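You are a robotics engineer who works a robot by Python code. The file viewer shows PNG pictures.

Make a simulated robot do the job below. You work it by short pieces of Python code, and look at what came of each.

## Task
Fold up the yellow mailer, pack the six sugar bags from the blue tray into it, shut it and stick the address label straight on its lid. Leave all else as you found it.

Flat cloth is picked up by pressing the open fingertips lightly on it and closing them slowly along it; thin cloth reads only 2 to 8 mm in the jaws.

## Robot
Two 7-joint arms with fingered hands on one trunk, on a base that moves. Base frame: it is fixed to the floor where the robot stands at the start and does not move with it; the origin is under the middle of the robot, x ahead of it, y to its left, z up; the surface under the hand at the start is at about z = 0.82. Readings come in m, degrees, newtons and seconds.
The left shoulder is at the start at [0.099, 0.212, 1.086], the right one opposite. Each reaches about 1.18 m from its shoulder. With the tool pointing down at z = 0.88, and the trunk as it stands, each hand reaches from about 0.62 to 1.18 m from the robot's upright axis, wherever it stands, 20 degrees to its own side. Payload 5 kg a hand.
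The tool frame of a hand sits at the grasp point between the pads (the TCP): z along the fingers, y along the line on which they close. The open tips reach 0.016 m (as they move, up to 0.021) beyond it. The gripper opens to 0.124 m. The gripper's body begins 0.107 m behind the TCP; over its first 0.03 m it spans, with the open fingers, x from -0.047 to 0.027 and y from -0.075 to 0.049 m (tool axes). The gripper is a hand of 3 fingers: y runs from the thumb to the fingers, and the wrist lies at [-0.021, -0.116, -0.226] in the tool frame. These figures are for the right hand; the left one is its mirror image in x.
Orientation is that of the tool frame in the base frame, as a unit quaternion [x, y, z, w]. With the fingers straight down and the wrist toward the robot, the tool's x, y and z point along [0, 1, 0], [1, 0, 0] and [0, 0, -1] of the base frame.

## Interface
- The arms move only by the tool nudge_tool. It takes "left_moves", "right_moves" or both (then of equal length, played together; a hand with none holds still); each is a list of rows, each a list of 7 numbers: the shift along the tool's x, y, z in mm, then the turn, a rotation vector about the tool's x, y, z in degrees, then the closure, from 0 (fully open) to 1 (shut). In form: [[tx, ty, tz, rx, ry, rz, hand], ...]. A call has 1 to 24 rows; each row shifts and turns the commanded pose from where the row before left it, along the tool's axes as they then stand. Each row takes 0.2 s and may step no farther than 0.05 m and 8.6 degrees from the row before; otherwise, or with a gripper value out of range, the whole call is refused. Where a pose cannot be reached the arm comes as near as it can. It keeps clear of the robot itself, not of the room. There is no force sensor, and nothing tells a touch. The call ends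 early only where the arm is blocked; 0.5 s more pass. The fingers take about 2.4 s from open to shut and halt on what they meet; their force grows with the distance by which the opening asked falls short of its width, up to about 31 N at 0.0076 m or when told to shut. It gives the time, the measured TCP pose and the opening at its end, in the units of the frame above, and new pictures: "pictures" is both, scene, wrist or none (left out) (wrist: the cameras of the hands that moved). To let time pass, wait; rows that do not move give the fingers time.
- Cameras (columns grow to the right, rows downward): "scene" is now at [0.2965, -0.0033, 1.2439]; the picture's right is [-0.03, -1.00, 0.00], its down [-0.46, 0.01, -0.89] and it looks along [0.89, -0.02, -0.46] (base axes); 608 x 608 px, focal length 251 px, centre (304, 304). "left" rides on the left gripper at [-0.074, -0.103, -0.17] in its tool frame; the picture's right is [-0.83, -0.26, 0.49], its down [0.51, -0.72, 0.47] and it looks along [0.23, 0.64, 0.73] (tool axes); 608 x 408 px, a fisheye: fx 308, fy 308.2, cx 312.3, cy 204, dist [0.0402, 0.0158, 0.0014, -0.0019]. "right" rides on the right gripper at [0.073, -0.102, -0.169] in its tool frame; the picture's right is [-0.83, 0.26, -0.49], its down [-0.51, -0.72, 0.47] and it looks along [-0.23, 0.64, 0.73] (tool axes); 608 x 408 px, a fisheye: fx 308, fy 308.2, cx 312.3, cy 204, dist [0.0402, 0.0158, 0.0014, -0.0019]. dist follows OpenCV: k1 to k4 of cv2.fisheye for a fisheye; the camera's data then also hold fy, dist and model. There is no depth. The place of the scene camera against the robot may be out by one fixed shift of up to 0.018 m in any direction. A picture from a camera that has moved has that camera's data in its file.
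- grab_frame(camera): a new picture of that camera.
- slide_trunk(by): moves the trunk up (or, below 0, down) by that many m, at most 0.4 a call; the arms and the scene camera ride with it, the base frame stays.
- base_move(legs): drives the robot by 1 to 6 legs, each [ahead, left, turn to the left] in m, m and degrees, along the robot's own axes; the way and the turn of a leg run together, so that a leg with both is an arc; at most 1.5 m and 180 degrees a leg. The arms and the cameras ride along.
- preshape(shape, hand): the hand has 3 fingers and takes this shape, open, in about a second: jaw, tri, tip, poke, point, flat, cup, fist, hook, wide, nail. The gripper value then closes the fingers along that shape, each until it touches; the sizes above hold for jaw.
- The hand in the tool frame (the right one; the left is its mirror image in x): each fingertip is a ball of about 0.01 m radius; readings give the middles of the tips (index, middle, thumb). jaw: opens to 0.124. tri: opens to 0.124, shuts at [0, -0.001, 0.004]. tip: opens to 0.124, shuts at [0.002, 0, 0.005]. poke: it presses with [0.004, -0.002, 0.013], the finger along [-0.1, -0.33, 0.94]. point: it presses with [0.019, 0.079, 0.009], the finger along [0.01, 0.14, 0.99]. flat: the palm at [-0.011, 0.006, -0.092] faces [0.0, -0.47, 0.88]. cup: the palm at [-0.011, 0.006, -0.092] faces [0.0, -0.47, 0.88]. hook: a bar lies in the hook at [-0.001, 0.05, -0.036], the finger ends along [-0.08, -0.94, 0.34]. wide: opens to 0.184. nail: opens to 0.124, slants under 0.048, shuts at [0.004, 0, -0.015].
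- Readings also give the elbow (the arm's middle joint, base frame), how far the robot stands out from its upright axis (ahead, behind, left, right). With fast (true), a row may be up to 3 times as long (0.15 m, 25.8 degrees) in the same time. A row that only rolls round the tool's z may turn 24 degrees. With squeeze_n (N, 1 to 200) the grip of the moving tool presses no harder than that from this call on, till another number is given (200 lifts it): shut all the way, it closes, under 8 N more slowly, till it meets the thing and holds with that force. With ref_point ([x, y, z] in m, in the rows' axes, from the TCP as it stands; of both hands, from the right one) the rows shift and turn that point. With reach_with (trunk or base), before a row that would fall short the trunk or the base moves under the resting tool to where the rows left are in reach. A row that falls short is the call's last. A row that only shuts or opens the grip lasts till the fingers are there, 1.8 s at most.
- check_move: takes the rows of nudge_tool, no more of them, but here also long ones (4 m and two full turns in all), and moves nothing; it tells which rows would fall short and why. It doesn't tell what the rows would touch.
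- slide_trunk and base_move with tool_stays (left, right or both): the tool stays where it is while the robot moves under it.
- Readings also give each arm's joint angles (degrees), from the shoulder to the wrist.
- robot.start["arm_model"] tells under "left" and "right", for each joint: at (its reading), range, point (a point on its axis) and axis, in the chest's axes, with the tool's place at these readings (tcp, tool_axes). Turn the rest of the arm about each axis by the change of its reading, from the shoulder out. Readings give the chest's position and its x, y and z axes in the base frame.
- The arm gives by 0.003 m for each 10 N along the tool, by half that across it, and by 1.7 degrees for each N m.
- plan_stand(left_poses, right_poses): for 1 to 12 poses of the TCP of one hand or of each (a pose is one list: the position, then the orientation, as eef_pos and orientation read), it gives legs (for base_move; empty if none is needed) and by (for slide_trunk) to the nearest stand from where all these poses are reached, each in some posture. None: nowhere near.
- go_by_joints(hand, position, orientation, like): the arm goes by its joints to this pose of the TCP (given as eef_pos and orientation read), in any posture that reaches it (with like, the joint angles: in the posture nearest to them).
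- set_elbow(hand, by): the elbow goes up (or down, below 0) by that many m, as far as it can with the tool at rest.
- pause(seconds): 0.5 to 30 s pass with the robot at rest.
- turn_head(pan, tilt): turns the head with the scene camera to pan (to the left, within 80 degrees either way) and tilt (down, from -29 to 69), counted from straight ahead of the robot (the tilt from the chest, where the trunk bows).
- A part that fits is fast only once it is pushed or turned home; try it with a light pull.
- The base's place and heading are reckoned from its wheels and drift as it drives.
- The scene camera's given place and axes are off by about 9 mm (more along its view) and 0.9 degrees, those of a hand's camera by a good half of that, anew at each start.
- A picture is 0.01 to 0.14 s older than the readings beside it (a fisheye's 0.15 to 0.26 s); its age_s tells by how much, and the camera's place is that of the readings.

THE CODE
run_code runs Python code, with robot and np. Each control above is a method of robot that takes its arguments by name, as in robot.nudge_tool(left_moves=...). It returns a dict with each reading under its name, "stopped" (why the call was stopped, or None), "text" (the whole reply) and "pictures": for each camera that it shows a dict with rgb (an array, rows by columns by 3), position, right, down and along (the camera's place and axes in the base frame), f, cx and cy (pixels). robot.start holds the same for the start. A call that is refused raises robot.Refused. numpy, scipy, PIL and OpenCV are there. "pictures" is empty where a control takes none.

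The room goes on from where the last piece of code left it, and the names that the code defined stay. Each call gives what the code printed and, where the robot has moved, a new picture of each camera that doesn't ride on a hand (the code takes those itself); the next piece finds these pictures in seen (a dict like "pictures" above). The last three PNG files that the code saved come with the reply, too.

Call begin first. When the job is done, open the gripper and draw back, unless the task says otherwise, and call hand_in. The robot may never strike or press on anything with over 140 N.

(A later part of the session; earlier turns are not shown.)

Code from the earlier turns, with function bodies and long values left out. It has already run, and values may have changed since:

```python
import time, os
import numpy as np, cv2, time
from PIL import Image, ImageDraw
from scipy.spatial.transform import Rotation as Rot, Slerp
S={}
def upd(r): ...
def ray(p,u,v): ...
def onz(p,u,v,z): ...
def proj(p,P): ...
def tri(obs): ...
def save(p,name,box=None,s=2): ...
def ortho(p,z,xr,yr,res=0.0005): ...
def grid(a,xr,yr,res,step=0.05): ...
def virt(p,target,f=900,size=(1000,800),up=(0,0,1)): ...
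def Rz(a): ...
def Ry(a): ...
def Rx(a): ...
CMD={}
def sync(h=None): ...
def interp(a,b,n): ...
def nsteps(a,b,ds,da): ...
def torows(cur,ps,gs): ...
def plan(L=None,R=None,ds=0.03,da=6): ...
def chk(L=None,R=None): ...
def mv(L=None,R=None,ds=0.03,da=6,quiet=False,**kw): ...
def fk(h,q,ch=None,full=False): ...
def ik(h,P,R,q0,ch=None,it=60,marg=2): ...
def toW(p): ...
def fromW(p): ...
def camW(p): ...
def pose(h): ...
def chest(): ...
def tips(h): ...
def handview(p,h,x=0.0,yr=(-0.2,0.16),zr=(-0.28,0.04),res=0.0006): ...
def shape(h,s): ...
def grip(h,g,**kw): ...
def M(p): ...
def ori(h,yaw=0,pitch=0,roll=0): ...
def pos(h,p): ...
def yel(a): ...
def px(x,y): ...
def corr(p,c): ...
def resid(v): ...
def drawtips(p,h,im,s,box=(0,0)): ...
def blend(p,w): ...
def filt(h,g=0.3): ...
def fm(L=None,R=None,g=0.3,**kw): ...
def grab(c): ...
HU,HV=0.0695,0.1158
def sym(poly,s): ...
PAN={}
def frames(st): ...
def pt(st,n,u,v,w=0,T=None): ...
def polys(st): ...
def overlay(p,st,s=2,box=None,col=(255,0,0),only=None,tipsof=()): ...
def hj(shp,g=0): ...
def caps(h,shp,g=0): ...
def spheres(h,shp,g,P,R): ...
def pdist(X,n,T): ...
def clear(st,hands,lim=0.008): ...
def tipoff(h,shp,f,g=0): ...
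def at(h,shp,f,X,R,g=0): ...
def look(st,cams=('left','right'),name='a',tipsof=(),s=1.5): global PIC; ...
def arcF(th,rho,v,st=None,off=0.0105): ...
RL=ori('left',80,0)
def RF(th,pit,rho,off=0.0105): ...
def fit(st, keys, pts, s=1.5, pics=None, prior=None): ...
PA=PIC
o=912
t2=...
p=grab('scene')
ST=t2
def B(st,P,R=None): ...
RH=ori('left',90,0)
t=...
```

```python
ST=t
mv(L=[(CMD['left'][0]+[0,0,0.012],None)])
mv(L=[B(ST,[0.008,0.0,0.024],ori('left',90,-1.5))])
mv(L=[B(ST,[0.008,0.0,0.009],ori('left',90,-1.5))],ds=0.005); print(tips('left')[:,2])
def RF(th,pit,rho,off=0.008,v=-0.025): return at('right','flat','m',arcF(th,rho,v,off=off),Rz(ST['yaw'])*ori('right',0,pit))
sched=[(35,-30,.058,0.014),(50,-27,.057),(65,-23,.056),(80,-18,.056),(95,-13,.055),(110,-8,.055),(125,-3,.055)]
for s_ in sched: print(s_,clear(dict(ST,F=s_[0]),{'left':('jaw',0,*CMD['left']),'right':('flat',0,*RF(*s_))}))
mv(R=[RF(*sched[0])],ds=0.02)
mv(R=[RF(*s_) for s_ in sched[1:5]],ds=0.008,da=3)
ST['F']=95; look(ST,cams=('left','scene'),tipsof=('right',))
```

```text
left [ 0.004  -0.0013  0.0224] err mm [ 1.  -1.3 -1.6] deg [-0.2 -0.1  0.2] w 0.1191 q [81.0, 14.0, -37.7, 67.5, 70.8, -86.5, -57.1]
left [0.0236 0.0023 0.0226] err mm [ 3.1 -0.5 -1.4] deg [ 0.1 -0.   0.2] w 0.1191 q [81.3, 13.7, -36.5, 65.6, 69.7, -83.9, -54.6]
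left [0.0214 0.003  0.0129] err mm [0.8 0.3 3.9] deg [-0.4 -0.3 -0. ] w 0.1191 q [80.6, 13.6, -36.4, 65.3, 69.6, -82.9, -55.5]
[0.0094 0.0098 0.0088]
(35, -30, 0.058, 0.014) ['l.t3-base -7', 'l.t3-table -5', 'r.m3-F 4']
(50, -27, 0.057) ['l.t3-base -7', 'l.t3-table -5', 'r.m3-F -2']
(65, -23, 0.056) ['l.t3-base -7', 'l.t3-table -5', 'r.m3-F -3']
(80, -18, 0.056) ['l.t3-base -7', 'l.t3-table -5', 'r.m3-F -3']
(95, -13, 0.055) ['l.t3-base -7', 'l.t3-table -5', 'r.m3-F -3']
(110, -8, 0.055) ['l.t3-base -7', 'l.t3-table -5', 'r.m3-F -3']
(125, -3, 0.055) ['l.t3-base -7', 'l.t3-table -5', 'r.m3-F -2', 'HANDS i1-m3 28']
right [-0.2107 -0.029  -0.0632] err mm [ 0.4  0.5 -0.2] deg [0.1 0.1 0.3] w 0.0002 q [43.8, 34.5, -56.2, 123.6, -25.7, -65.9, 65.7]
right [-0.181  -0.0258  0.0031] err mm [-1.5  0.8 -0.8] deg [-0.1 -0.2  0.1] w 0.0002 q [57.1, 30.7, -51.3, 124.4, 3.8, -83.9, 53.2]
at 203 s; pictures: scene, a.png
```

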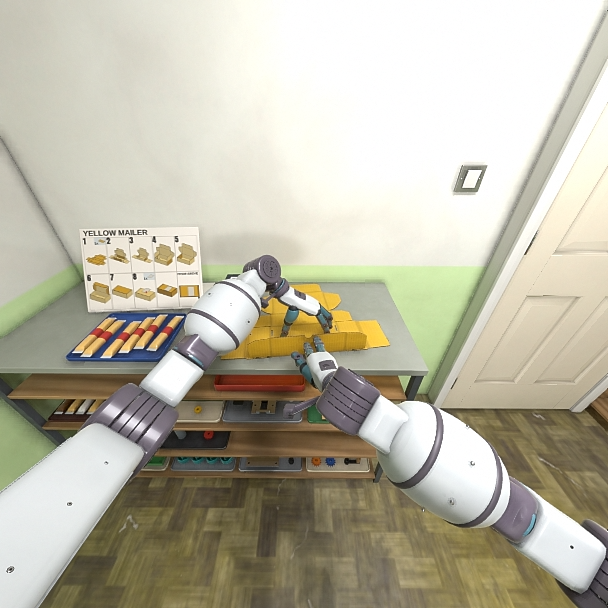

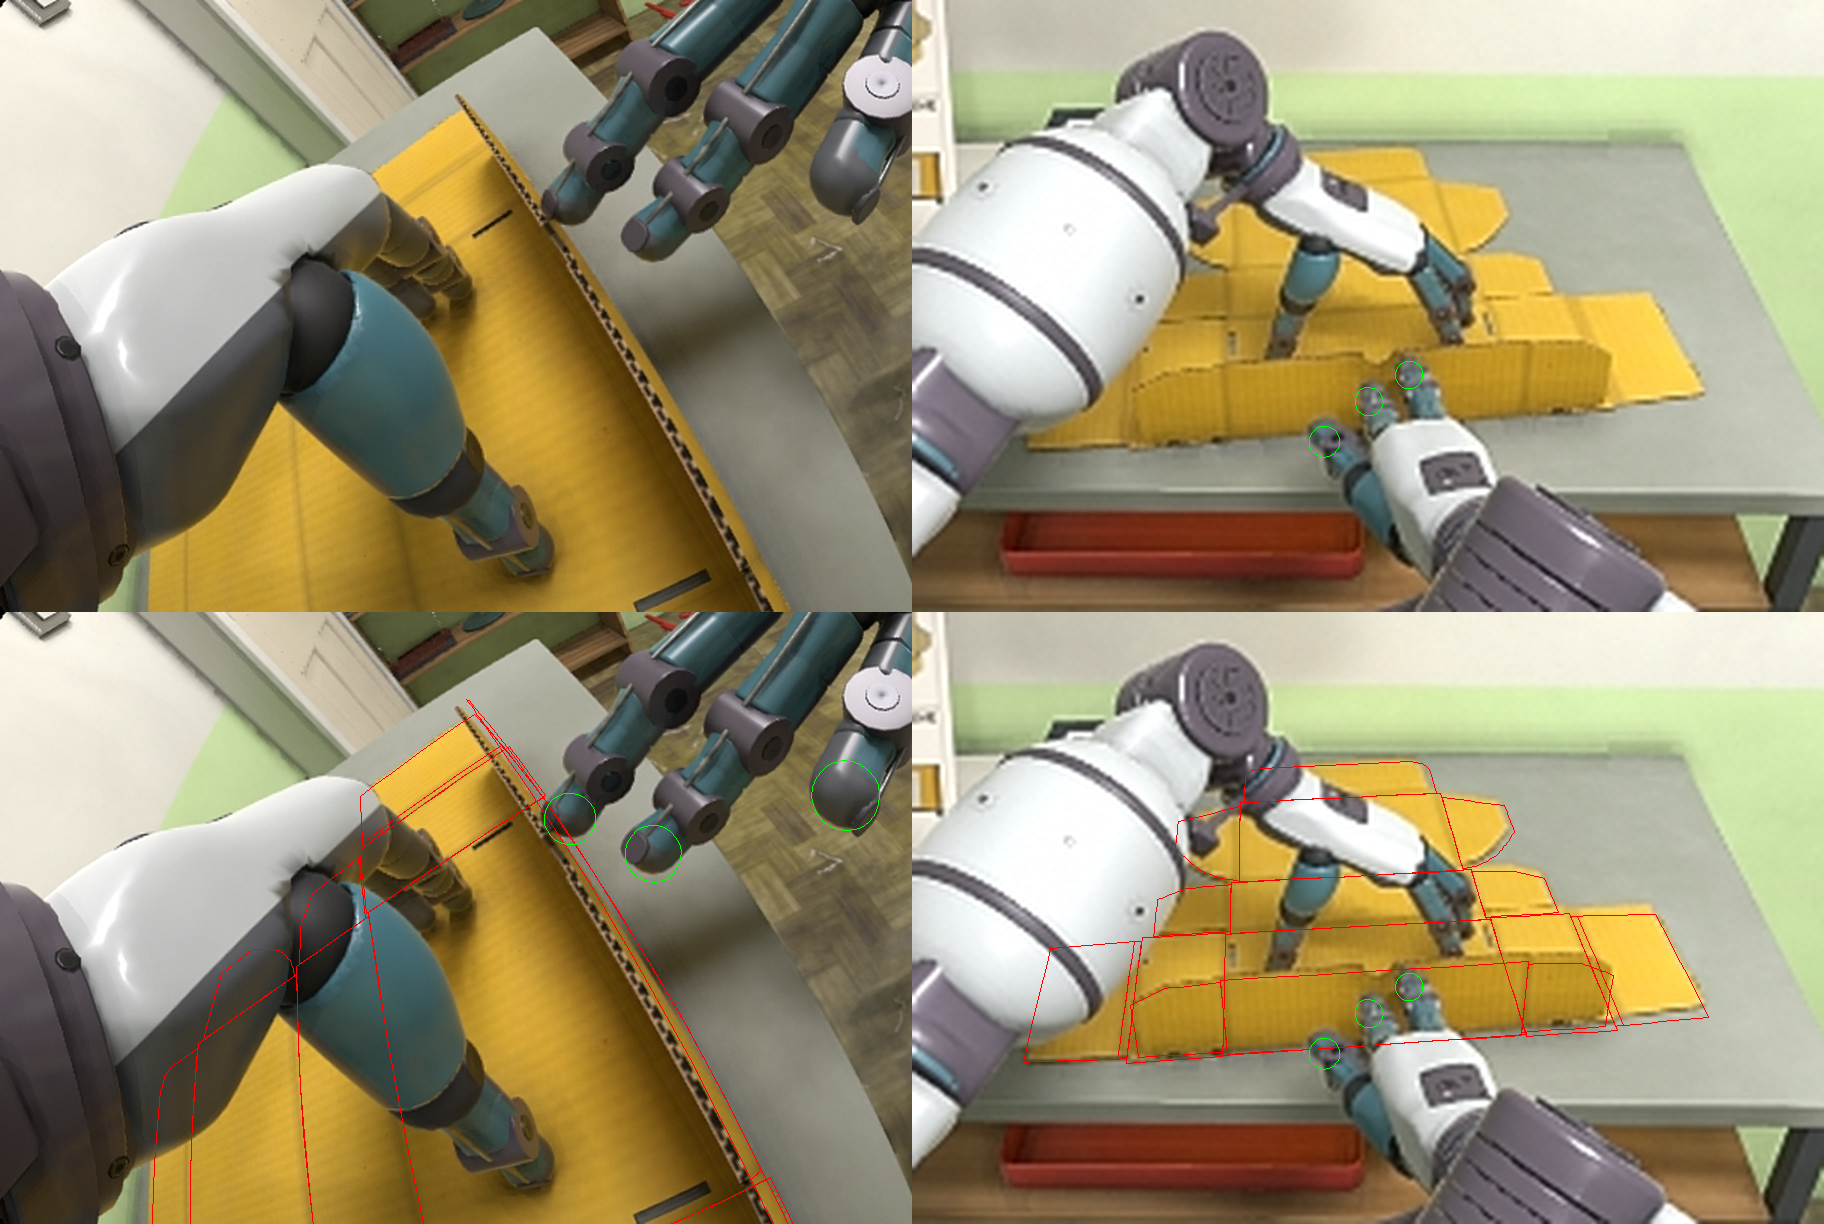

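```python
def combo(names,out='c',axis=1):
    Image.fromarray(np.concatenate([np.array(Image.open(n+'.png')) for n in names],axis)).save(out+'.png')
    for n in names: os.remove(n+'.png')
ST=fit(ST,['x','y','yaw','F'],[('left','base',-.0365,-.1093,492,224),('left','base',-.051,.1093,708,575),('left','Fer',-.1225,-.1775,458,95),('left','F',-.1398,.011,570,260),('left','F',-.1398,-.011,545,220),('left','base',-.022,.1093,637,605)])
mv(R=[RF(*s_) for s_ in sched[5:]],ds=0.008,da=3); upd(robot.pause(seconds=1))
ST['F']=125; look(ST,cams=('left',),name='a'); PA=PIC
mv(R=[RF(110,-8,.055),RF(95,-13,.055),RF(80,-18,.056),RF(65,-18,.056,0.015)],ds=0.008,da=3)
ST['F']=90; look(ST,cams=('left',),name='b'); combo('ab')
```

```text
{'x': 0.0162, 'y': 0.0026, 'yaw': 7.0, 'F': 94.8} res [ 0.4  0.5  0.2 -1.6  0.1  0.   0.4 -0.1 -0.   0.8 -0.7  1. ]
right [-0.1544 -0.028   0.0201] err mm [-0.1  0.4  0.2] deg [-0.1 -1.1  0.4] w 0.0002 q [63.1, 28.3, -48.4, 118.7, 17.1, -89.2, 47.5]
right [-0.2042 -0.0339 -0.0182] err mm [-0.3  0.6 -0.6] deg [-0.1 -0.2 -0. ] w 0.0002 q [51.9, 34.2, -52.9, 127.0, -3.7, -77.3, 55.7]
at 212 s; pictures: scene, c.png
```

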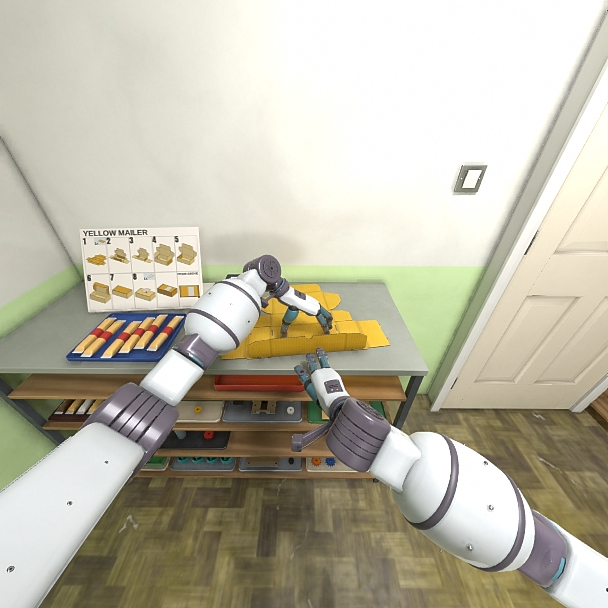

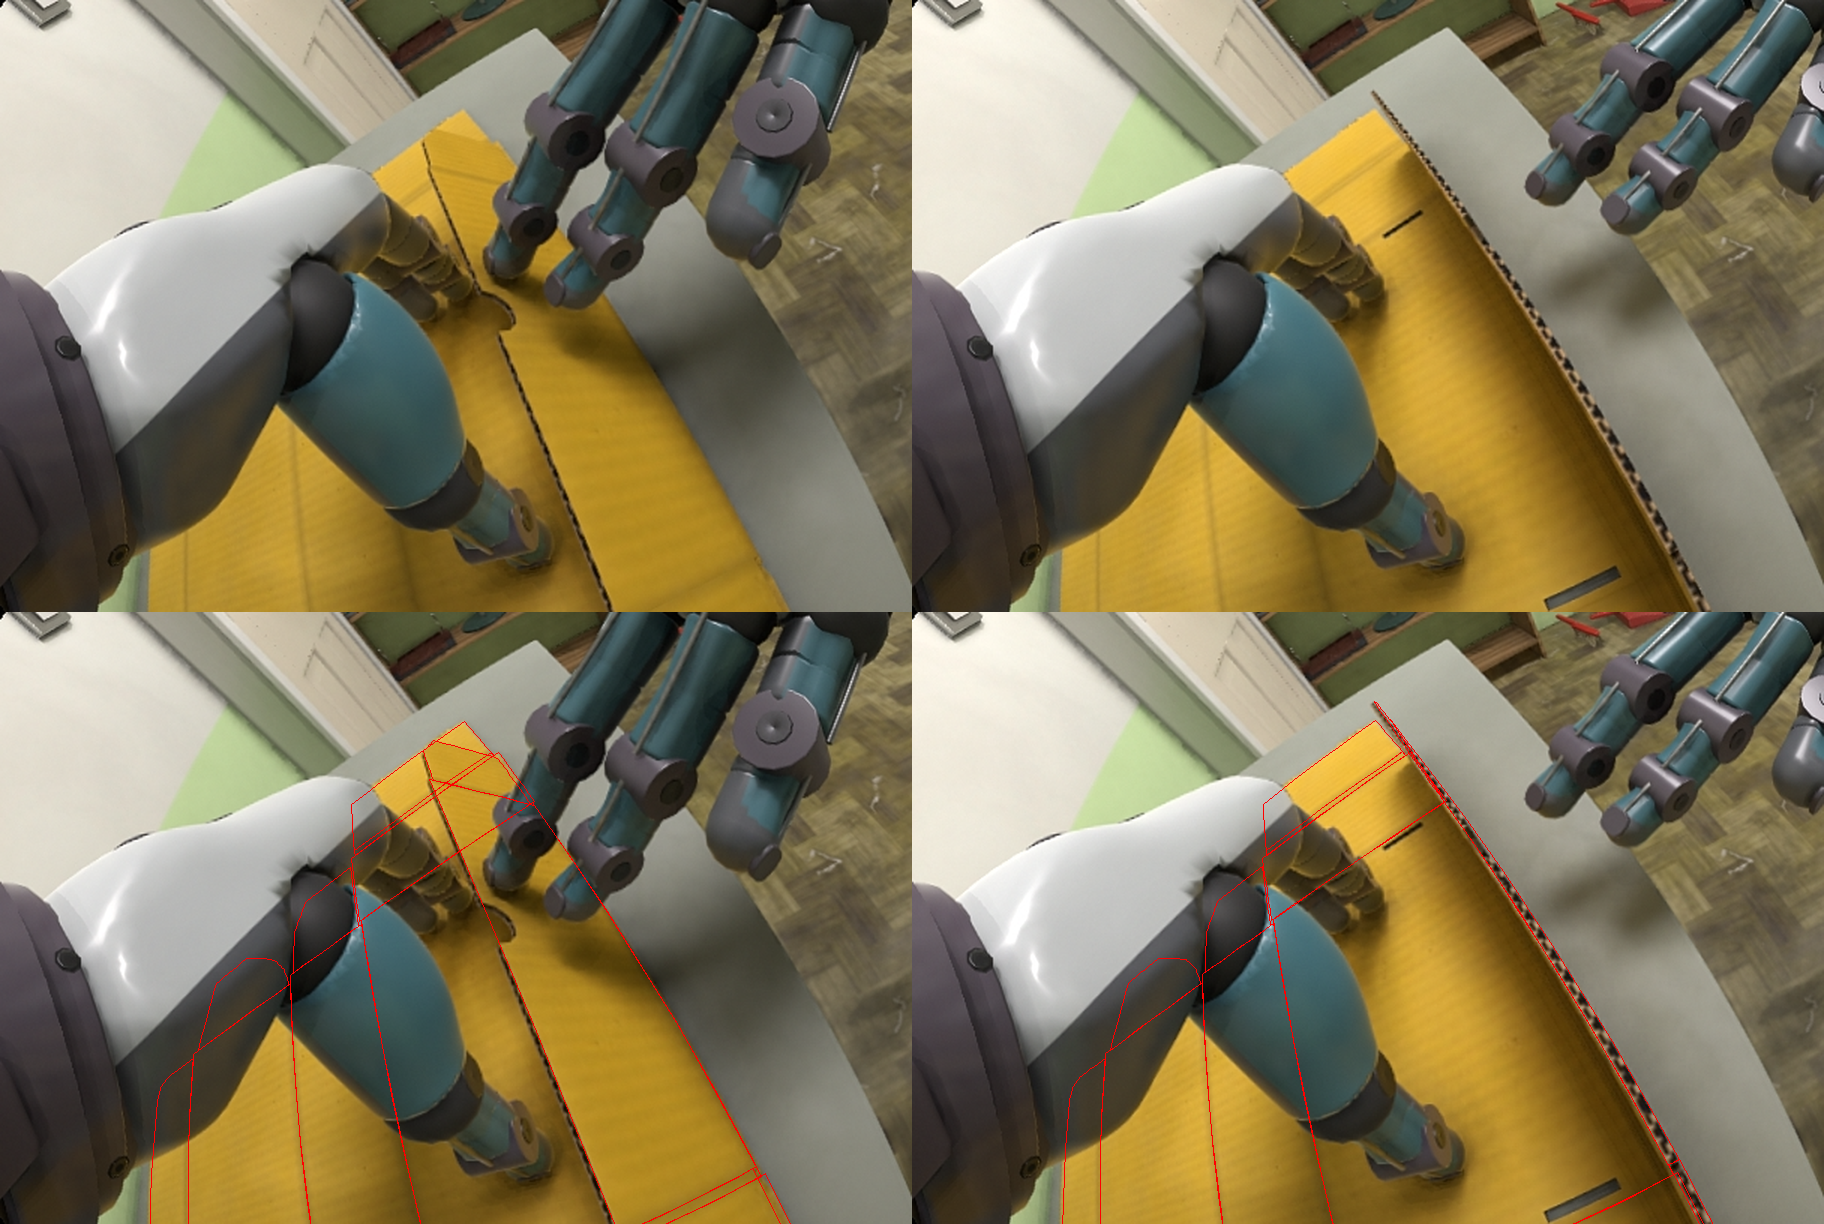

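```python
src7=r'''
_SC={}
def lsph(h,shp,g):
    k=(h,shp,round(g,2))
    if k not in _SC: _SC[k]=spheres(h,shp,g,np.zeros(3),Rot.identity())
    return _SC[k]
def boxd(X,lo,hi): return np.linalg.norm(np.maximum(np.maximum(np.array(lo)-X,X-np.array(hi)),0),axis=1)
def roomd(X):
    d=np.minimum(boxd(X,[-.113,-.39,-.8],[.40,1.0,0]),0.385-X[:,0])
    d=np.minimum(d,boxd(X,[.18,.205,0],[.33,.315,.07]))
    d=np.minimum(d,boxd(X,[-.09,.385,0],[.16,.72,.022]))
    d=np.minimum(d,boxd(X,[.18,.375,0],[.38,.80,.12])); d=np.minimum(d,boxd(X,[.25,.375,0],[.38,.80,.27]))
    return d
def armsph(h,q):
    pts=fk(h,q,full=True)[2]; e,w=pts[3],pts[5]; t=np.linspace(0,1,14)
    X=np.r_[e+t[:,None]*(w-e),np.linspace(pts[1],e,8)]; r=np.r_[np.where((t>0.45)&(t<0.75),0.075,0.05),[0.06]*8]; return X,r
def score(st,h,shp,g,P,R,skip=(),other=None,T=None,det=False,ign=()):
    T=T or frames(st); X0,r,N=lsph(h,shp,g); X=P+R.apply(X0); m=~np.isin(N,skip); best=(9,'')
    for n in PAN:
        if n in ign: continue
        d=(pdist(X,n,T)-r); d=np.where(m,d,d+0.02); k=d.argmin()
        if d[k]<best[0]: best=(d[k],N[k]+'-'+n)
    d=roomd(X)-r; d=np.where(m,d,d+0.02); k=d.argmin()
    if d[k]<best[0]: best=(d[k],N[k]+'-room')
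    if other is not None:
        Y,s=other[:2]; D=np.linalg.norm(X[:,None]-Y[None],axis=2)-r[:,None]-s[None]-0.005; k=np.unravel_index(D.argmin(),D.shape)
        if D[k]<best[0]: best=(D[k],N[k[0]]+'-other')
    return best
def body(h,shp,g,P,R,q=None):
    X0,r,N=lsph(h,shp,g); X=P+R.apply(X0)
    q,e=ik(h,P,R,q if q is not None else S[h+'_joint angles']); A,ar=armsph(h,q)
    return np.r_[X,A],np.r_[r,ar]
def armok(st,h,P,R,q0,other=None):
    q,e=ik(h,P,R,q0); A,ar=armsph(h,q); T=frames(st)
    d=min((roomd(A)-ar).min(),min((pdist(A,n,T)-ar).min() for n in PAN))
    if other is not None: d=min(d,(np.linalg.norm(A[:,None]-other[0][None],axis=2)-ar[:,None]-other[1][None]).min())
    return q,e,d
def search(cases,h,shp,f,g=0,yaws=range(-15,121,15),pits=range(-90,46,15),rols=range(-90,91,15),top=10,skip=None,ign=(),cap=0.012):
    # cases: (state, tip centre, other body or None); one fixed orientation for all
    skip=skip if skip is not None else (f+'3',); out=[]; Ts=[frames(c[0]) for c in cases]; y0=cases[0][0].get('yaw',0)
    for y in yaws:
        for p in pits:
            for ro in rols:
                R=Rz(y0)*ori(h,y,p,ro); b=(9,'')
                for (st,X,o),T in zip(cases,Ts):
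                    b=min(b,score(st,h,shp,g,at(h,shp,f,X,R,g)[0],R,skip,o,T,ign=ign))
                    if b[0]<-0.003: break
                if b[0]>=-0.003: out.append((min(b[0],cap)-1e-5*(abs(ro)+0.5*abs(y-45)+0.5*abs(p+20)),b,(y,p,ro),R))
    out.sort(key=lambda t:-t[0]); n=0
    for _,b,o,R in out[:150]:
        ok=True; q=S[h+'_joint angles']; dm=9
        for st,X,ot in cases:
            q,e,d=armok(st,h,*at(h,shp,f,X,R,g),q,ot); dm=min(dm,d)
            if e>1e-3 or d<0.005: ok=False; break
        if ok:
            print(shp,o,'clear %.0f %s arm %.0f'%(b[0]*1000,b[1],dm*1000),q.round(0)); n+=1
            if n>=top: break
    if n==0: print(shp,'none of',len(out))
def trace(seq,h,shp,g=0,skip=(),ign=()):
    q=S[h+'_joint angles']
    for lab,st,(P,R),o in seq:
        b=score(st,h,shp,g,P,R,skip,o,ign=ign); q,e,d=armok(st,h,P,R,q,o); print(lab,'%.0f %s arm %.0f'%(b[0]*1000,b[1],d*1000),'IKFAIL' if e>1e-3 else '',q.round(0))
'''
open('/workdir/h7.py','w').write(src7); exec(src7)
ST['F']=90.5
Z=dict(F=90.5)
t0=time.time()
for shp in ('point','poke'):
    search([(dict(Z,B=127,L=8),[0.012,0,0.008],None)],'left',shp,'i',top=6,rols=range(-45,46,15))
print(time.time()-t0)
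```

```text
point none of 0
poke none of 0
8.317950248718262
at 212 s; pictures: none, as the robot has not moved
```

```python
s127=dict(Z,B=127,L=8)
for X in ([0.012,0,0.008],[-0.01,0,0.008],[-0.01,0.07,0.008],[0.0,0.09,0.008]):
  for shp,f in (('point','i'),('flat','m'),('jaw','m')):
    out=[]
    for y in range(30,121,15):
        for p in range(-75,16,15):
            for ro in range(-45,46,15):
                R=ori('left',y,p,ro); out.append((score(s127,'left',shp,0,at('left',shp,f,X,R)[0],R,(f+'3',)),(y,p,ro)))
    out.sort(reverse=True); print(X,shp,[(round(b[0]*1000),b[1],o) for b,o in out[:3]])
```

```text
[0.012, 0, 0.008] point [(-9, 'palm-F', (90, -15, -45)), (-9, 'i2-B', (120, 15, 30)), (-11, 'i2-B', (105, 15, 45))]
[0.012, 0, 0.008] flat [(1, 'm2-base', (60, -15, 45)), (-3, 't1-F', (45, 0, 45)), (-5, 'palm-Wl', (75, -15, 15))]
[0.012, 0, 0.008] jaw [(-6, 't3-room', (30, -15, 0)), (-8, 't2-room', (30, -15, 15)), (-9, 'i3-base', (30, -15, -15))]
[-0.01, 0, 0.008] point [(-7, 'palm-F', (105, -15, -45)), (-8, 'i1-F', (90, 0, -45)), (-10, 't1-F', (45, -15, 30))]
[-0.01, 0, 0.008] flat [(4, 'palm-F', (30, 15, 45)), (1, 't3-F', (30, 15, 30)), (0, 'i1-F', (60, 0, 15))]
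[-0.01, 0, 0.008] jaw [(3, 'i1-F', (30, -15, 15)), (3, 'palm-F', (30, -15, 30)), (-5, 'i1-F', (45, -15, 0))]
[-0.01, 0.07, 0.008] point [(-5, 't2-Ol', (105, -15, -45)), (-6, 'i1-F', (75, 15, -45)), (-6, 'm1-Bel', (45, 0, 45))]
[-0.01, 0.07, 0.008] flat [(6, 'palm-Wl', (30, 15, 45)), (1, 'i1-Fel', (60, 0, 15)), (1, 't3-F', (30, 15, 30))]
[-0.01, 0.07, 0.008] jaw [(7, 'palm-Wl', (30, -15, 30)), (3, 'i1-F', (30, -15, 15)), (3, 't2-room', (30, -15, 45))]
[0.0, 0.09, 0.008] point [(1, 'i1-Wl', (30, 15, 45)), (1, 't2-Ol', (45, -15, 30)), (-4, 'palm-Wl', (75, -15, -30))]
[0.0, 0.09, 0.008] flat [(5, 'm2-base', (60, 0, 45)), (2, 't3-Fel', (75, 0, 30)), (2, 't3-Fel', (90, -15, 15))]
[0.0, 0.09, 0.008] jaw [(3, 't2-room', (30, -15, 15)), (-1, 't2-room', (30, -15, 30)), (-3, 'i3-base', (30, -15, 0))]
at 212 s; pictures: none, as the robot has not moved
```

```python
def lifted(a,base=Z):
    # blank tilted about the tuck's far end
    return dict(base,pit=a,z=0.3426*np.sin(np.radians(a)),x=base.get('x',0)+0.3426*(1-np.cos(np.radians(a))))
sl=lifted(15)
Lp=(pt(sl,'F',-HU-0.05,0.04),Ry(15)*ori('left',0,-10))
print('pinch',Lp[0]); oL=body('left','jaw',1,*Lp)
trace([('pinch0',Z,(pt(Z,'F',-HU-0.05,0.04),ori('left',0,-10)),None),('pinch',sl,Lp,None)],'left','jaw',0.7)
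Rf=ori('right',90,-22)
trace([('under %.2f'%v,sl,at('right','flat','m',[0.17,v,0.012],Rf),oL) for v in (-0.2,-0.12,-0.08)],'right','flat',skip=('m3',))
oH=body('left','jaw',0,np.array([0.005,0,0.013]),ori('left',90,-1.5))
for Bv,rho,v in ((20,0.11,-0.085),(40,.12,-0.08),(60,0.13,-0.08),(85,0.13,-0.08)):
    s=dict(Z,B=Bv,L=3); print('B',Bv,'left',score(s,'left','jaw',0,np.array([0.005,0,0.013]),ori('left',90,-1.5),('i3','m3','t3')))
    search([(s,pt(s,'L',HU+rho,v,-0.009),oH)],'right','flat','m',top=4,yaws=range(60,136,15),pits=range(-45,31,15),rols=range(-90,91,15),skip=('m3','i3'),cap=0.006)
```

```text
pinch [-0.0421  0.04    0.1558]
pinch0 16 t3-F arm 187  [ 58.  15. -32. 111.   3. -89.  36.]
pinch 16 t3-F arm 145  [  73.    9.  -27.  101.   15. -109.   31.]
under -0.20 4 i3-room arm 115 IKFAIL [  96.   24.  -61.   19.  124.  -88. -105.]
under -0.12 4 i3-room arm 62 IKFAIL [  96.   20.  -61.   19.  123.  -85. -103.]
under -0.08 -0 m1-Wr arm 35 IKFAIL [  96.   17.  -61.   19.  123.  -83. -102.]
B 20 left (np.float64(0.013145378318127137), 'i2-base')
flat (60, 30, -30) clear 0 m2-L arm 156 [ 99.  25. -68.  68.  51. -77. -38.]
flat (60, 30, -15) clear 0 m2-L arm 182 [101.  20. -65.  55.  60. -83. -39.]
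flat (75, 30, -30) clear -0 m2-L arm 179 [101.  26. -71.  63.  60. -70. -57.]
flat (75, 30, -15) clear -0 m2-L arm 192 [104.  19. -68.  48.  67. -79. -59.]
B 40 left (np.float64(0.013145378318127137), 'i2-base')
flat (60, 30, -45) clear 1 m2-L arm 163 [ 99.  30. -71.  80.  42. -74. -37.]
flat (60, 30, -60) clear 0 m2-L arm 141 [ 98.  34. -75.  87.  30. -66. -37.]
flat (60, 30, -30) clear -0 m2-L arm 186 [101.  26. -67.  71.  52. -81. -37.]
flat (60, 15, -45) clear -0 m2-L arm 163 [ 94.  36. -69.  86.  41. -59. -29.]
B 60 left (np.float64(0.013145378318127137), 'i2-base')
flat (60, 30, -75) clear 0 m2-L arm 165 [ 98.  39. -78.  97.  18. -62. -36.]
flat (60, 15, -60) clear -0 m2-L arm 165 [ 93.  41. -72.  97.  25. -57. -24.]
flat (60, 30, -60) clear -0 m2-L arm 180 [ 99.  36. -73.  93.  32. -71. -37.]
flat (60, 30, -90) clear 0 m2-L arm 135 [ 97.  42. -83.  99.   3. -54. -33.]
B 85 left (np.float64(-0.0162902287851983), 'wrist-T')
flat (60, 0, -90) clear -0 m2-L arm 112 [ 81.  47. -75. 105. -33. -49.   9.]
flat (60, 0, -75) clear -1 m2-L arm 136 [ 82.  48. -72. 107. -10. -48.   1.]
flat (60, 15, -90) clear -1 m2-L arm 142 [ 89.  48. -79. 108. -14. -53. -14.]
flat (105, -15, -15) clear -1 m2-L arm 167 [ 102.   22.  -66.   28.  121.  -85. -110.]
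at 212 s; pictures: none, as the robot has not moved
```

```python
src7=src7.replace('d=np.where(m,d,d+0.02)','d=np.where(m,d,d+0.007)'); exec(src7); open('/workdir/h7.py','w').write(src7)
mv(L=[(CMD['left'][0]+[0,0,0.02],None)])
fm(L=[([-0.02,0.04,0.12],None),([-0.12,0.16,0.16],ori('left',10,-5))],R=[at('right','flat','m',[-0.12,-0.1,0.12],ori('right',10,-10)),([-0.12,-0.26,0.16],ori('right',20,0))])
upd(robot.pause(seconds=0.5))
P0={c:grab(c) for c in ('left','right')}
rel={h:(CMD[h][0]-pose(h)[0]) for h in CMD}
r=upd(robot.base_move(legs=[[0.10,0,0]])); print(r['robot x, y, heading']); upd(robot.pause(seconds=0.5))
sync()
look(ST)
```

```text
left [ 0.0217 -0.0001  0.029 ] err mm [ 1.2 -2.9  0. ] deg [ 0.2 -0.  -0.1] w 0.1147 q [81.5, 13.7, -36.4, 66.2, 69.6, -84.3, -54.1]
left [-0.12    0.1594  0.1576] err mm [-0.  -0.6 -2.4] deg [-0.2 -0.2  0.2] w 0.1163 q [63.6, 32.1, -24.6, 122.1, 31.4, -96.6, 30.2]
right [-0.12   -0.2606  0.1581] err mm [ 0.  -0.6 -1.9] deg [ 0.2 -0.3  0.2] w 0.0002 q [71.5, 52.9, -33.6, 115.3, 57.1, -80.2, 22.4]
[0.0763, -0.1527, 8.1]
at 224 s; pictures: scene, a.png
```

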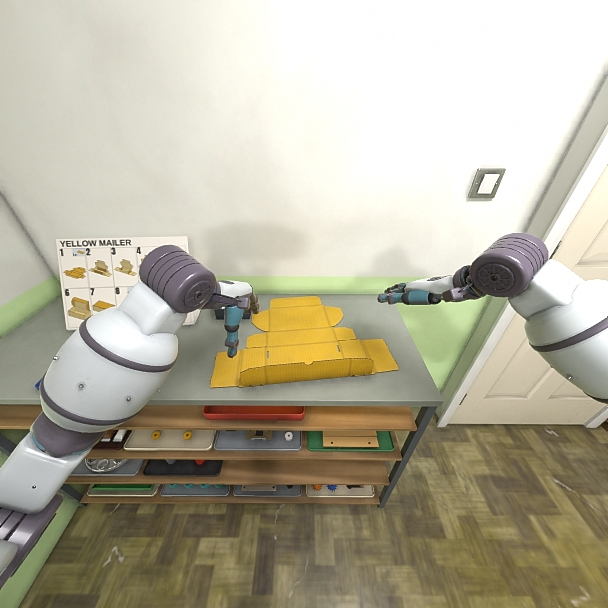

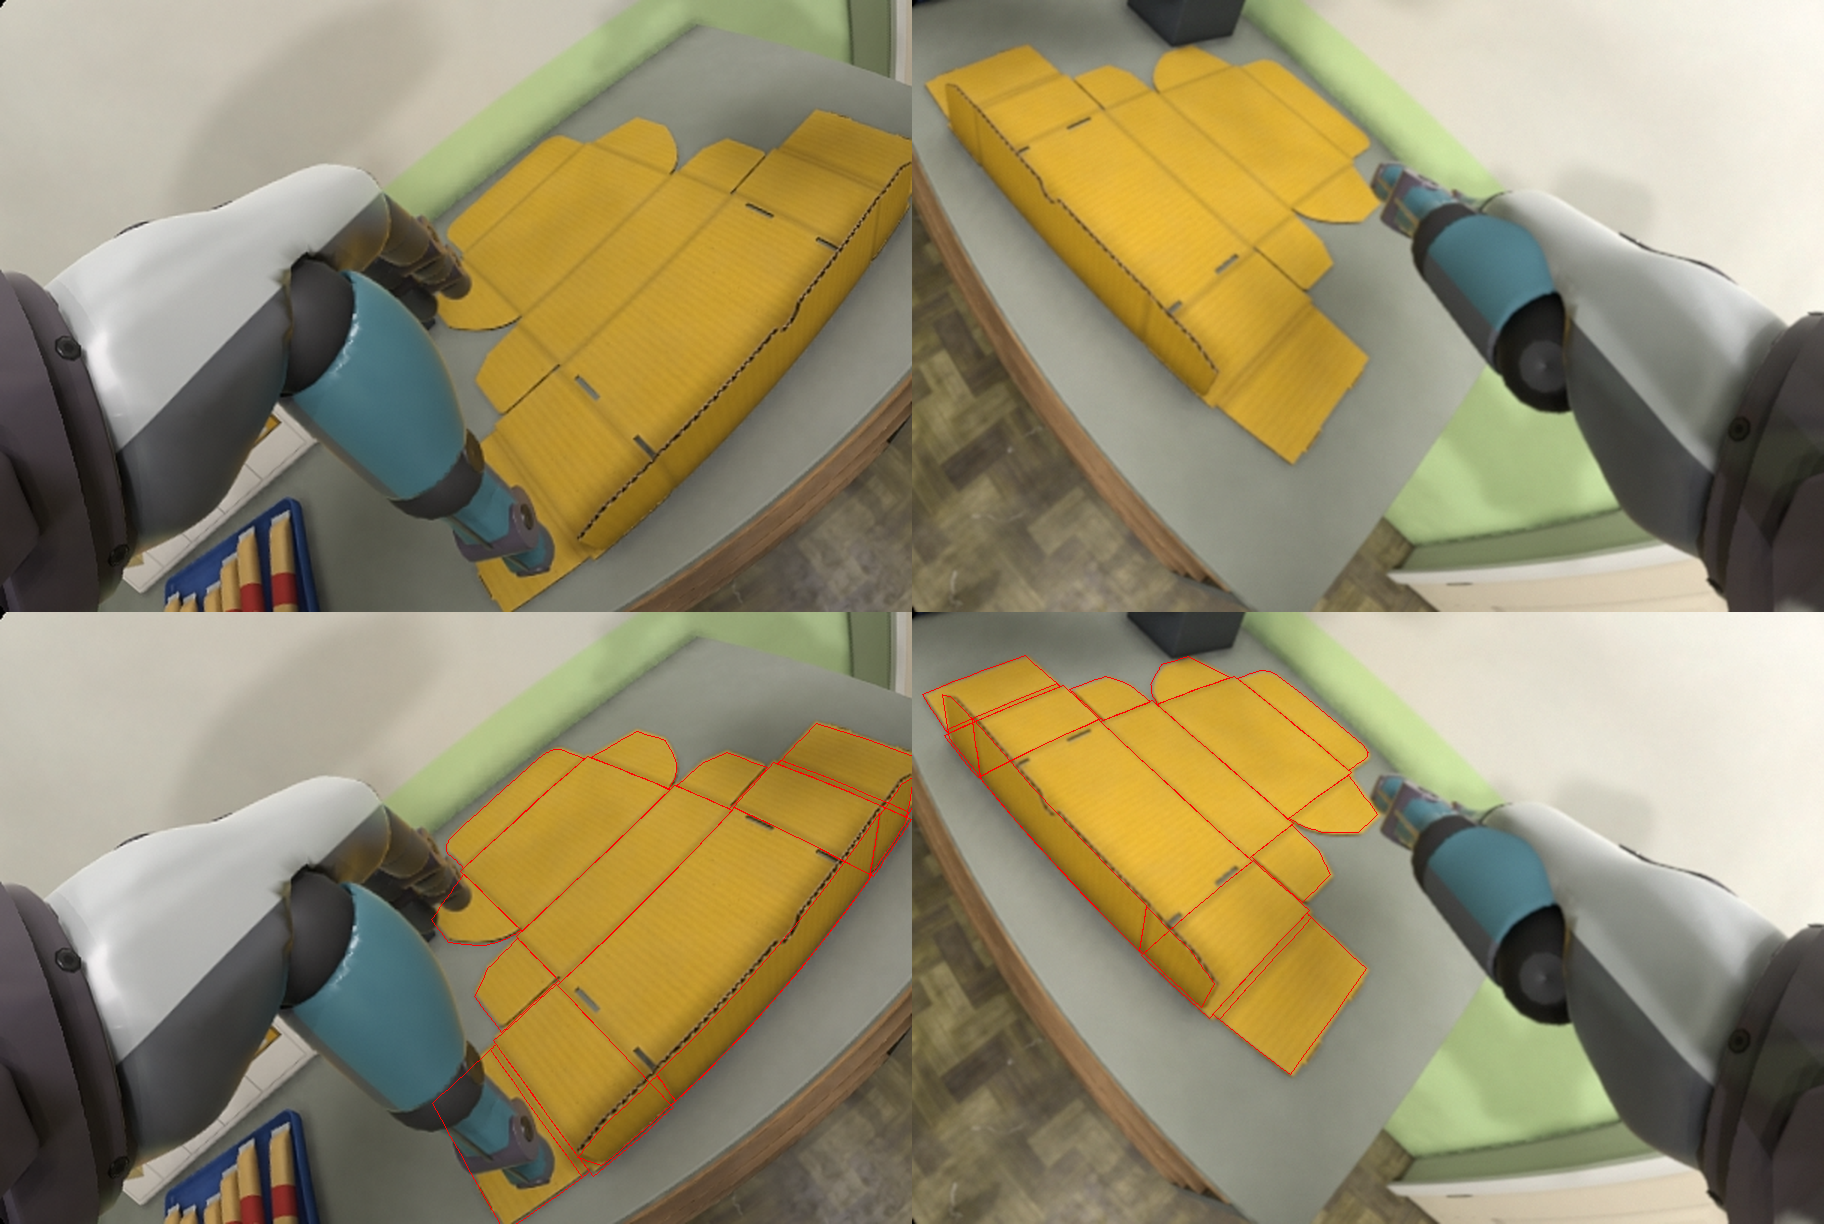

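```python
Z=dict(F=90.5,x=-0.02)
sl=lifted(15,Z)
Lp=(pt(sl,'F',-HU-0.05,0.04),Ry(15)*ori('left',0,-15))
oL=body('left','jaw',1,*Lp)
trace([('pinch0',Z,(pt(Z,'F',-HU-0.05,0.04),ori('left',0,-15)),None),('pinch',sl,Lp,None)],'left','jaw',0.7)
Rf=ori('right',85,-24)
trace([('under %.2f'%v,sl,at('right','flat','m',[0.145,v,0.013],Rf),oL) for v in (-0.2,-0.12,-0.08)],'right','flat',skip=('m3',))
HP=B(Z,[0.0,0,0.013],ori('left',70,-1.5)); oH=body('left','jaw',0,*HP)
for Bv,rho,v in ((17,0.10,-0.08),(40,.12,-0.08),(60,0.13,-0.08),(82,0.13,-0.08)):
    s=dict(Z,B=Bv,L=3); print('B',Bv,'left',score(s,'left','jaw',0,*HP,('i3','m3','t3')))
    search([(s,pt(s,'L',HU+rho,v,-0.009),oH)],'right','flat','m',top=4,yaws=range(75,136,10),pits=range(-45,31,10),rols=range(-90,91,15),skip=('m3','i3'),cap=0.006)
```

```text
pinch0 15 t3-F arm 176  [ 51.  24. -41. 129.  -3. -93.  47.]
pinch 15 t3-F arm 129  [  70.   20.  -37.  123.   20. -113.   46.]
under -0.20 5 i3-room arm 78  [ 82.  29. -35.  35. 105. -88. -98.]
under -0.12 5 i3-room arm 44  [ 78.  27. -35.  45. 105. -82. -90.]
under -0.08 5 i3-room arm 37  [ 77.  26. -36.  49. 104. -79. -87.]
B 17 left (np.float64(0.0036159450718820166), 't3-base')
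flat (75, 25, -15) clear -1 m3-L arm 176 [ 89.  33. -56.  82.  62. -85. -44.]
flat (85, 25, -15) clear -1 m2-L arm 182 [ 91.  32. -57.  78.  65. -84. -57.]
flat (75, 25, -30) clear -1 m3-L arm 162 [ 87.  37. -58.  92.  53. -76. -46.]
flat (75, 25, 0) clear -1 m2-L arm 184 [ 92.  29. -55.  71.  69. -93. -42.]
B 40 left (np.float64(0.0036159450718820166), 't3-base')
flat (75, 25, -30) clear -1 m2-L arm 199 [ 90.  37. -57.  93.  55. -80. -46.]
flat (75, 25, -45) clear -1 m3-L arm 186 [ 87.  42. -59. 100.  45. -70. -48.]
flat (75, -35, 30) clear -2 m2-L arm 23 [  89.   16.  -35.   17.  112. -102.  -84.]
flat (75, 15, -30) clear -2 m2-L arm 192 [ 84.  40. -53.  94.  58. -70. -47.]
B 60 left (np.float64(0.0036159450718820166), 't3-base')
flat (135, -15, -60) clear -0 m2-L arm 95 [  89.   19.  -34.   30.  115.  -91. -154.]
flat (85, -15, 30) clear -1 m2-L arm 134 [  93.   20.  -42.   33.  103. -107.  -67.]
flat (95, 5, 30) clear -1 m2-L arm 89 [ 108.   11.  -63.   14.   98. -113.  -76.]
flat (75, -35, 30) clear -1 m2-L arm 51 [ 80.  23. -32.  42. 116. -97. -70.]
B 82 left (np.float64(0.0036159450718820166), 't3-base')
flat (75, 25, 75) clear 1 t3-T arm 124 [ 111.   25.  -96.   38.  149. -113.  -13.]
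flat (95, -45, 0) clear -1 i1-Wr arm 31 [ 73.  26. -29.  54. 120. -91. -90.]
flat (85, -45, 15) clear -1 i1-Wr arm 26 [ 73.  26. -29.  54. 121. -92. -80.]
flat (95, -35, 0) clear -1 m2-L arm 75 [ 75.  29. -32.  59. 114. -89. -85.]
at 224 s; pictures: none, as the robot has not moved
```

```python
src7=src7.replace('d=np.where(m,d,d+0.007)','d=np.where(m|(d<-0.004),d,d+0.016)'); exec(src7); open('/workdir/h7.py','w').write(src7)
Rp=Rz(ST['yaw'])*ori('left',0,-5)
Pp=pt(ST,'F',-HU-0.05,-0.002)
grip('left',0.6)
fm(L=[(Pp+[0,0,0.07],Rp)],R=[at('right','flat','m',[0.10,-0.24,0.12],ori('right',60,-15))])
fm(L=[(Pp,Rp)],ds=0.015)
grip('left',1.0,squeeze_n=15); grip('left',1.0)
print(S['left_width'],S['left_fingertips'])
look(ST,tipsof=('left',))
```

```text
left [-0.0521 -0.0052  0.1225] err mm [0.1 2.6 1.5] deg [ 0.1 -0.2 -0. ] w 0.0494 q [66.7, 15.0, -42.2, 120.5, 5.4, -111.5, 50.9]
right [ 0.0271 -0.3353  0.0647] err mm [-0.2  0.6  1.5] deg [ 0.3 -0.1  0.1] w 0.0002 q [62.5, 51.6, -26.3, 89.4, 96.2, -65.7, -49.2]
left [-0.0512 -0.0068  0.0506] err mm [ 0.9  1.  -0.4] deg [ 0.1 -0.1 -0.1] w 0.0494 q [61.4, 16.9, -44.6, 118.0, 2.4, -104.1, 52.8]
0.0 [[-0.0092, 0.0064, 0.0049], [0.0166, 0.0073, 0.0045], [-0.0006, -0.011, 0.0024]]
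at 235 s; pictures: scene, a.png
```

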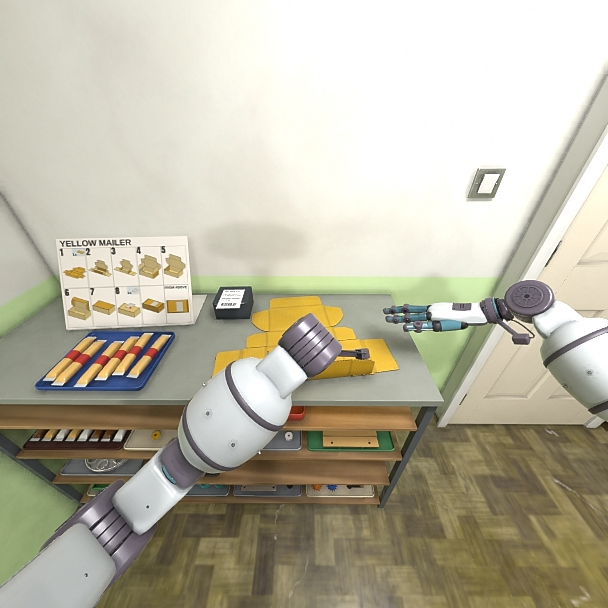

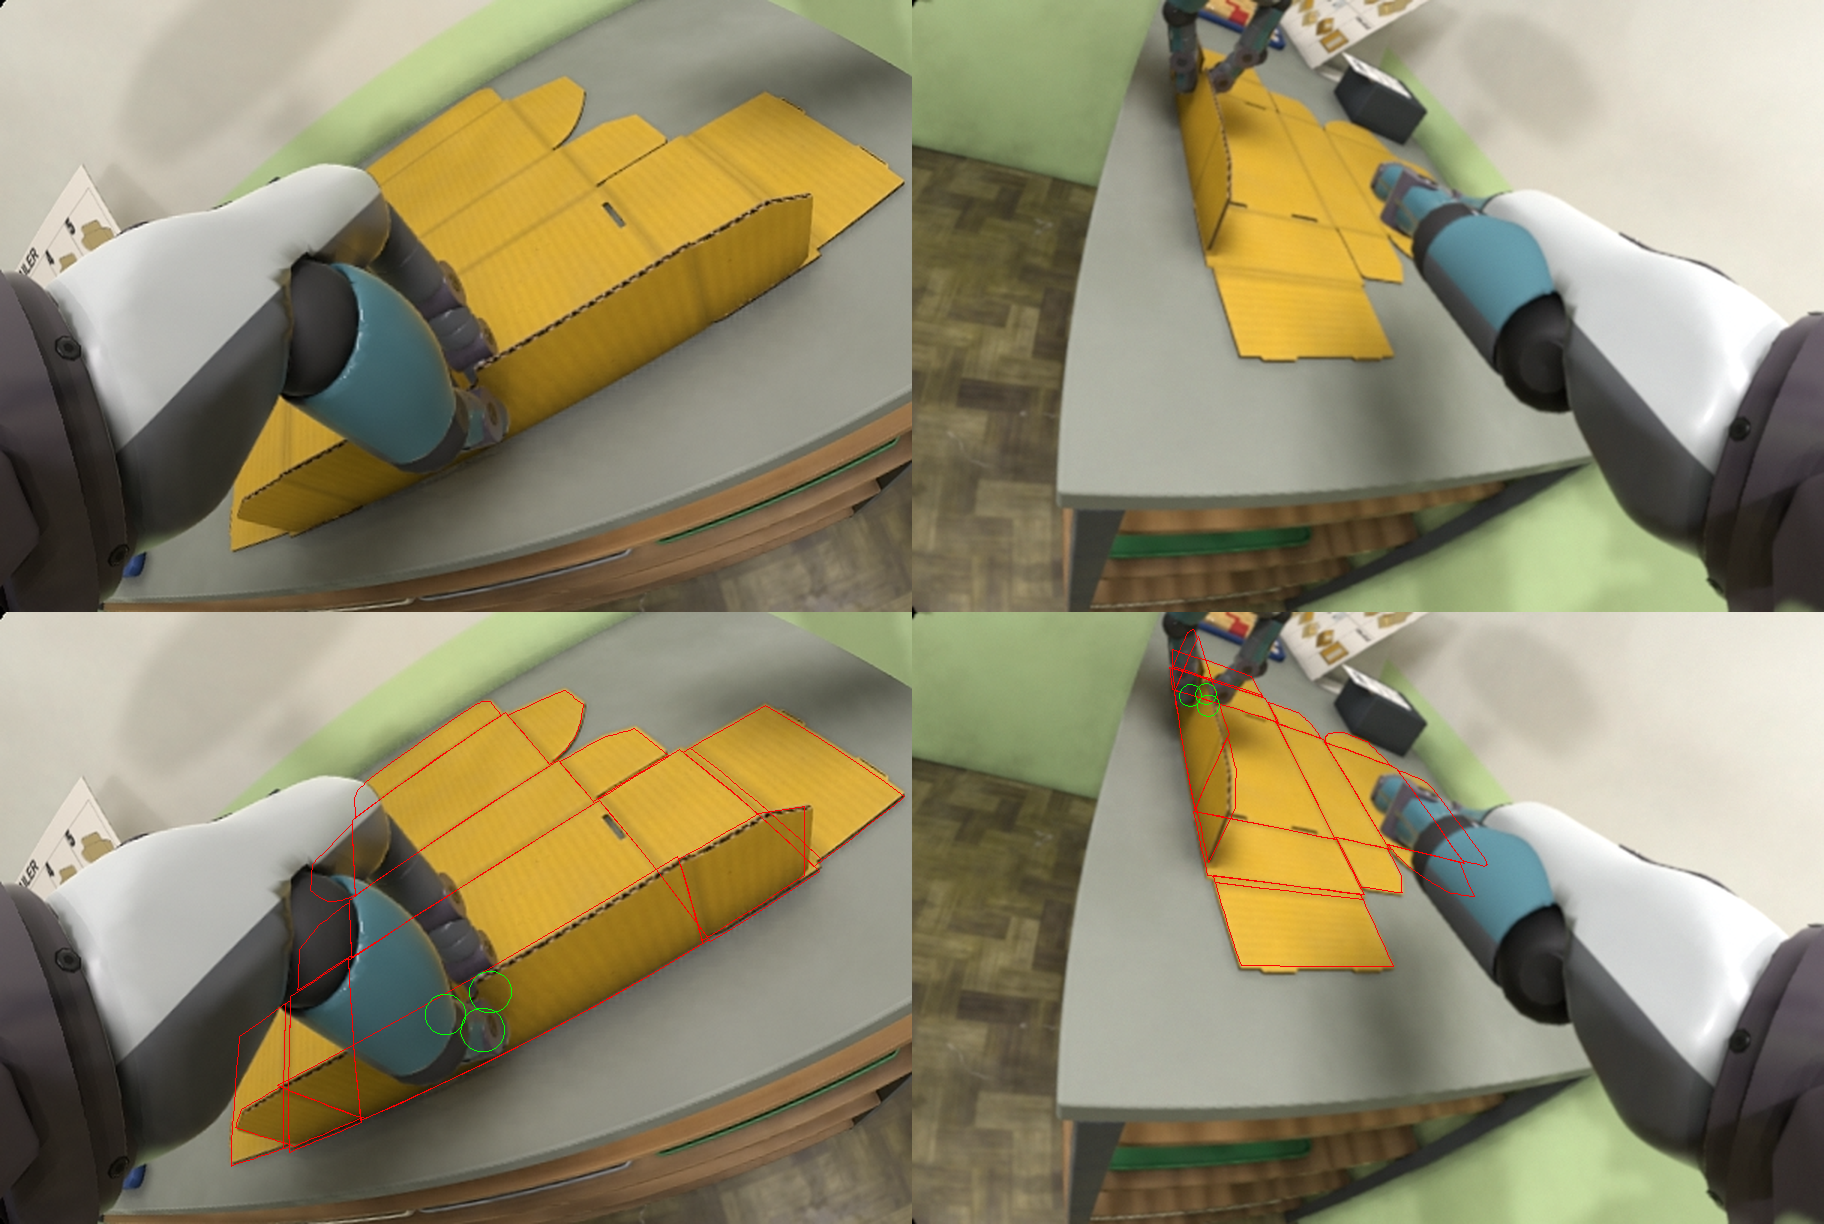

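```python
def gripP(s): return pt(s,'F',-HU-0.05,-0.002)
s1=lifted(4,dict(F=90.5,x=0.0,y=0.002,yaw=4)); s2=lifted(8,Z); s3=lifted(15,Z)
W_=[(gripP(s1),Rz(4)*ori('left',0,-2)),(gripP(s2),ori('left',0,1)),(gripP(s3),ori('left',0,6))]
chk(L=W_)
upd(robot.set_elbow(hand='left',by=0.08)); print(S['left_joint angles'],toW(S['left_elbow']))
chk(L=W_)
```

```text
every row is in reach
left fingertips at the last pose, as now bent (base frame): [[0.75, -0.061, 0.973], [0.746, -0.036, 0.973], [0.731, -0.054, 0.977]]
[74.6, 26.3, -60.1, 118.0, 15.0, -101.7, 69.5] [-0.3199  0.3933  0.1179]
every row is in reach
left fingertips at the last pose, as now bent (base frame): [[0.75, -0.061, 0.973], [0.746, -0.036, 0.973], [0.731, -0.054, 0.977]]
at 236 s; pictures: scene
```

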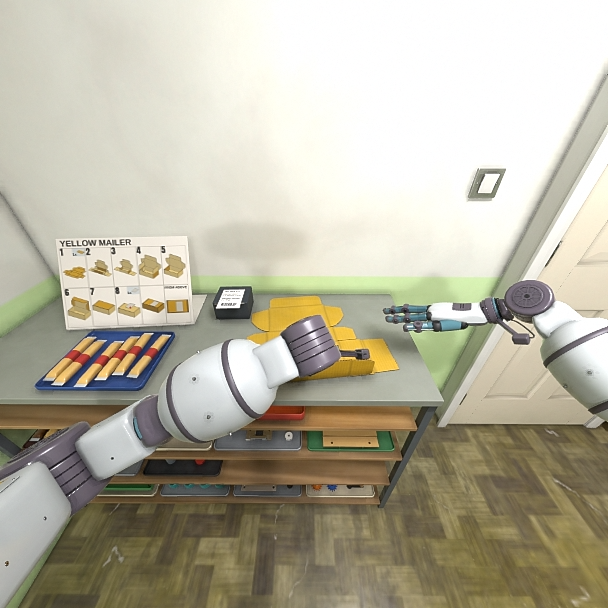

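```python
mv(L=W_,ds=0.01,da=2)
ST=dict(s3)
fm(R=[at('right','flat','m',[0.13,-0.23,0.06],ori('right',85,-24))])
look(ST,cams=('right','scene'),tipsof=('right',))
```

```text
left [-0.0637 -0.0007  0.1551] err mm [-1.6  1.3 -0.7] deg [ 0.2 -0.1  0.2] w 0.0 q [86.0, 27.0, -55.5, 117.5, 39.0, -108.0, 65.2]
right [ 0.1071 -0.3365 -0.0147] err mm [1.5 0.8 0.1] deg [ 0.1 -0.1  0.3] w 0.0002 q [80.2, 32.5, -30.4, 42.4, 104.3, -91.3, -92.6]
at 241 s; pictures: scene, a.png
```

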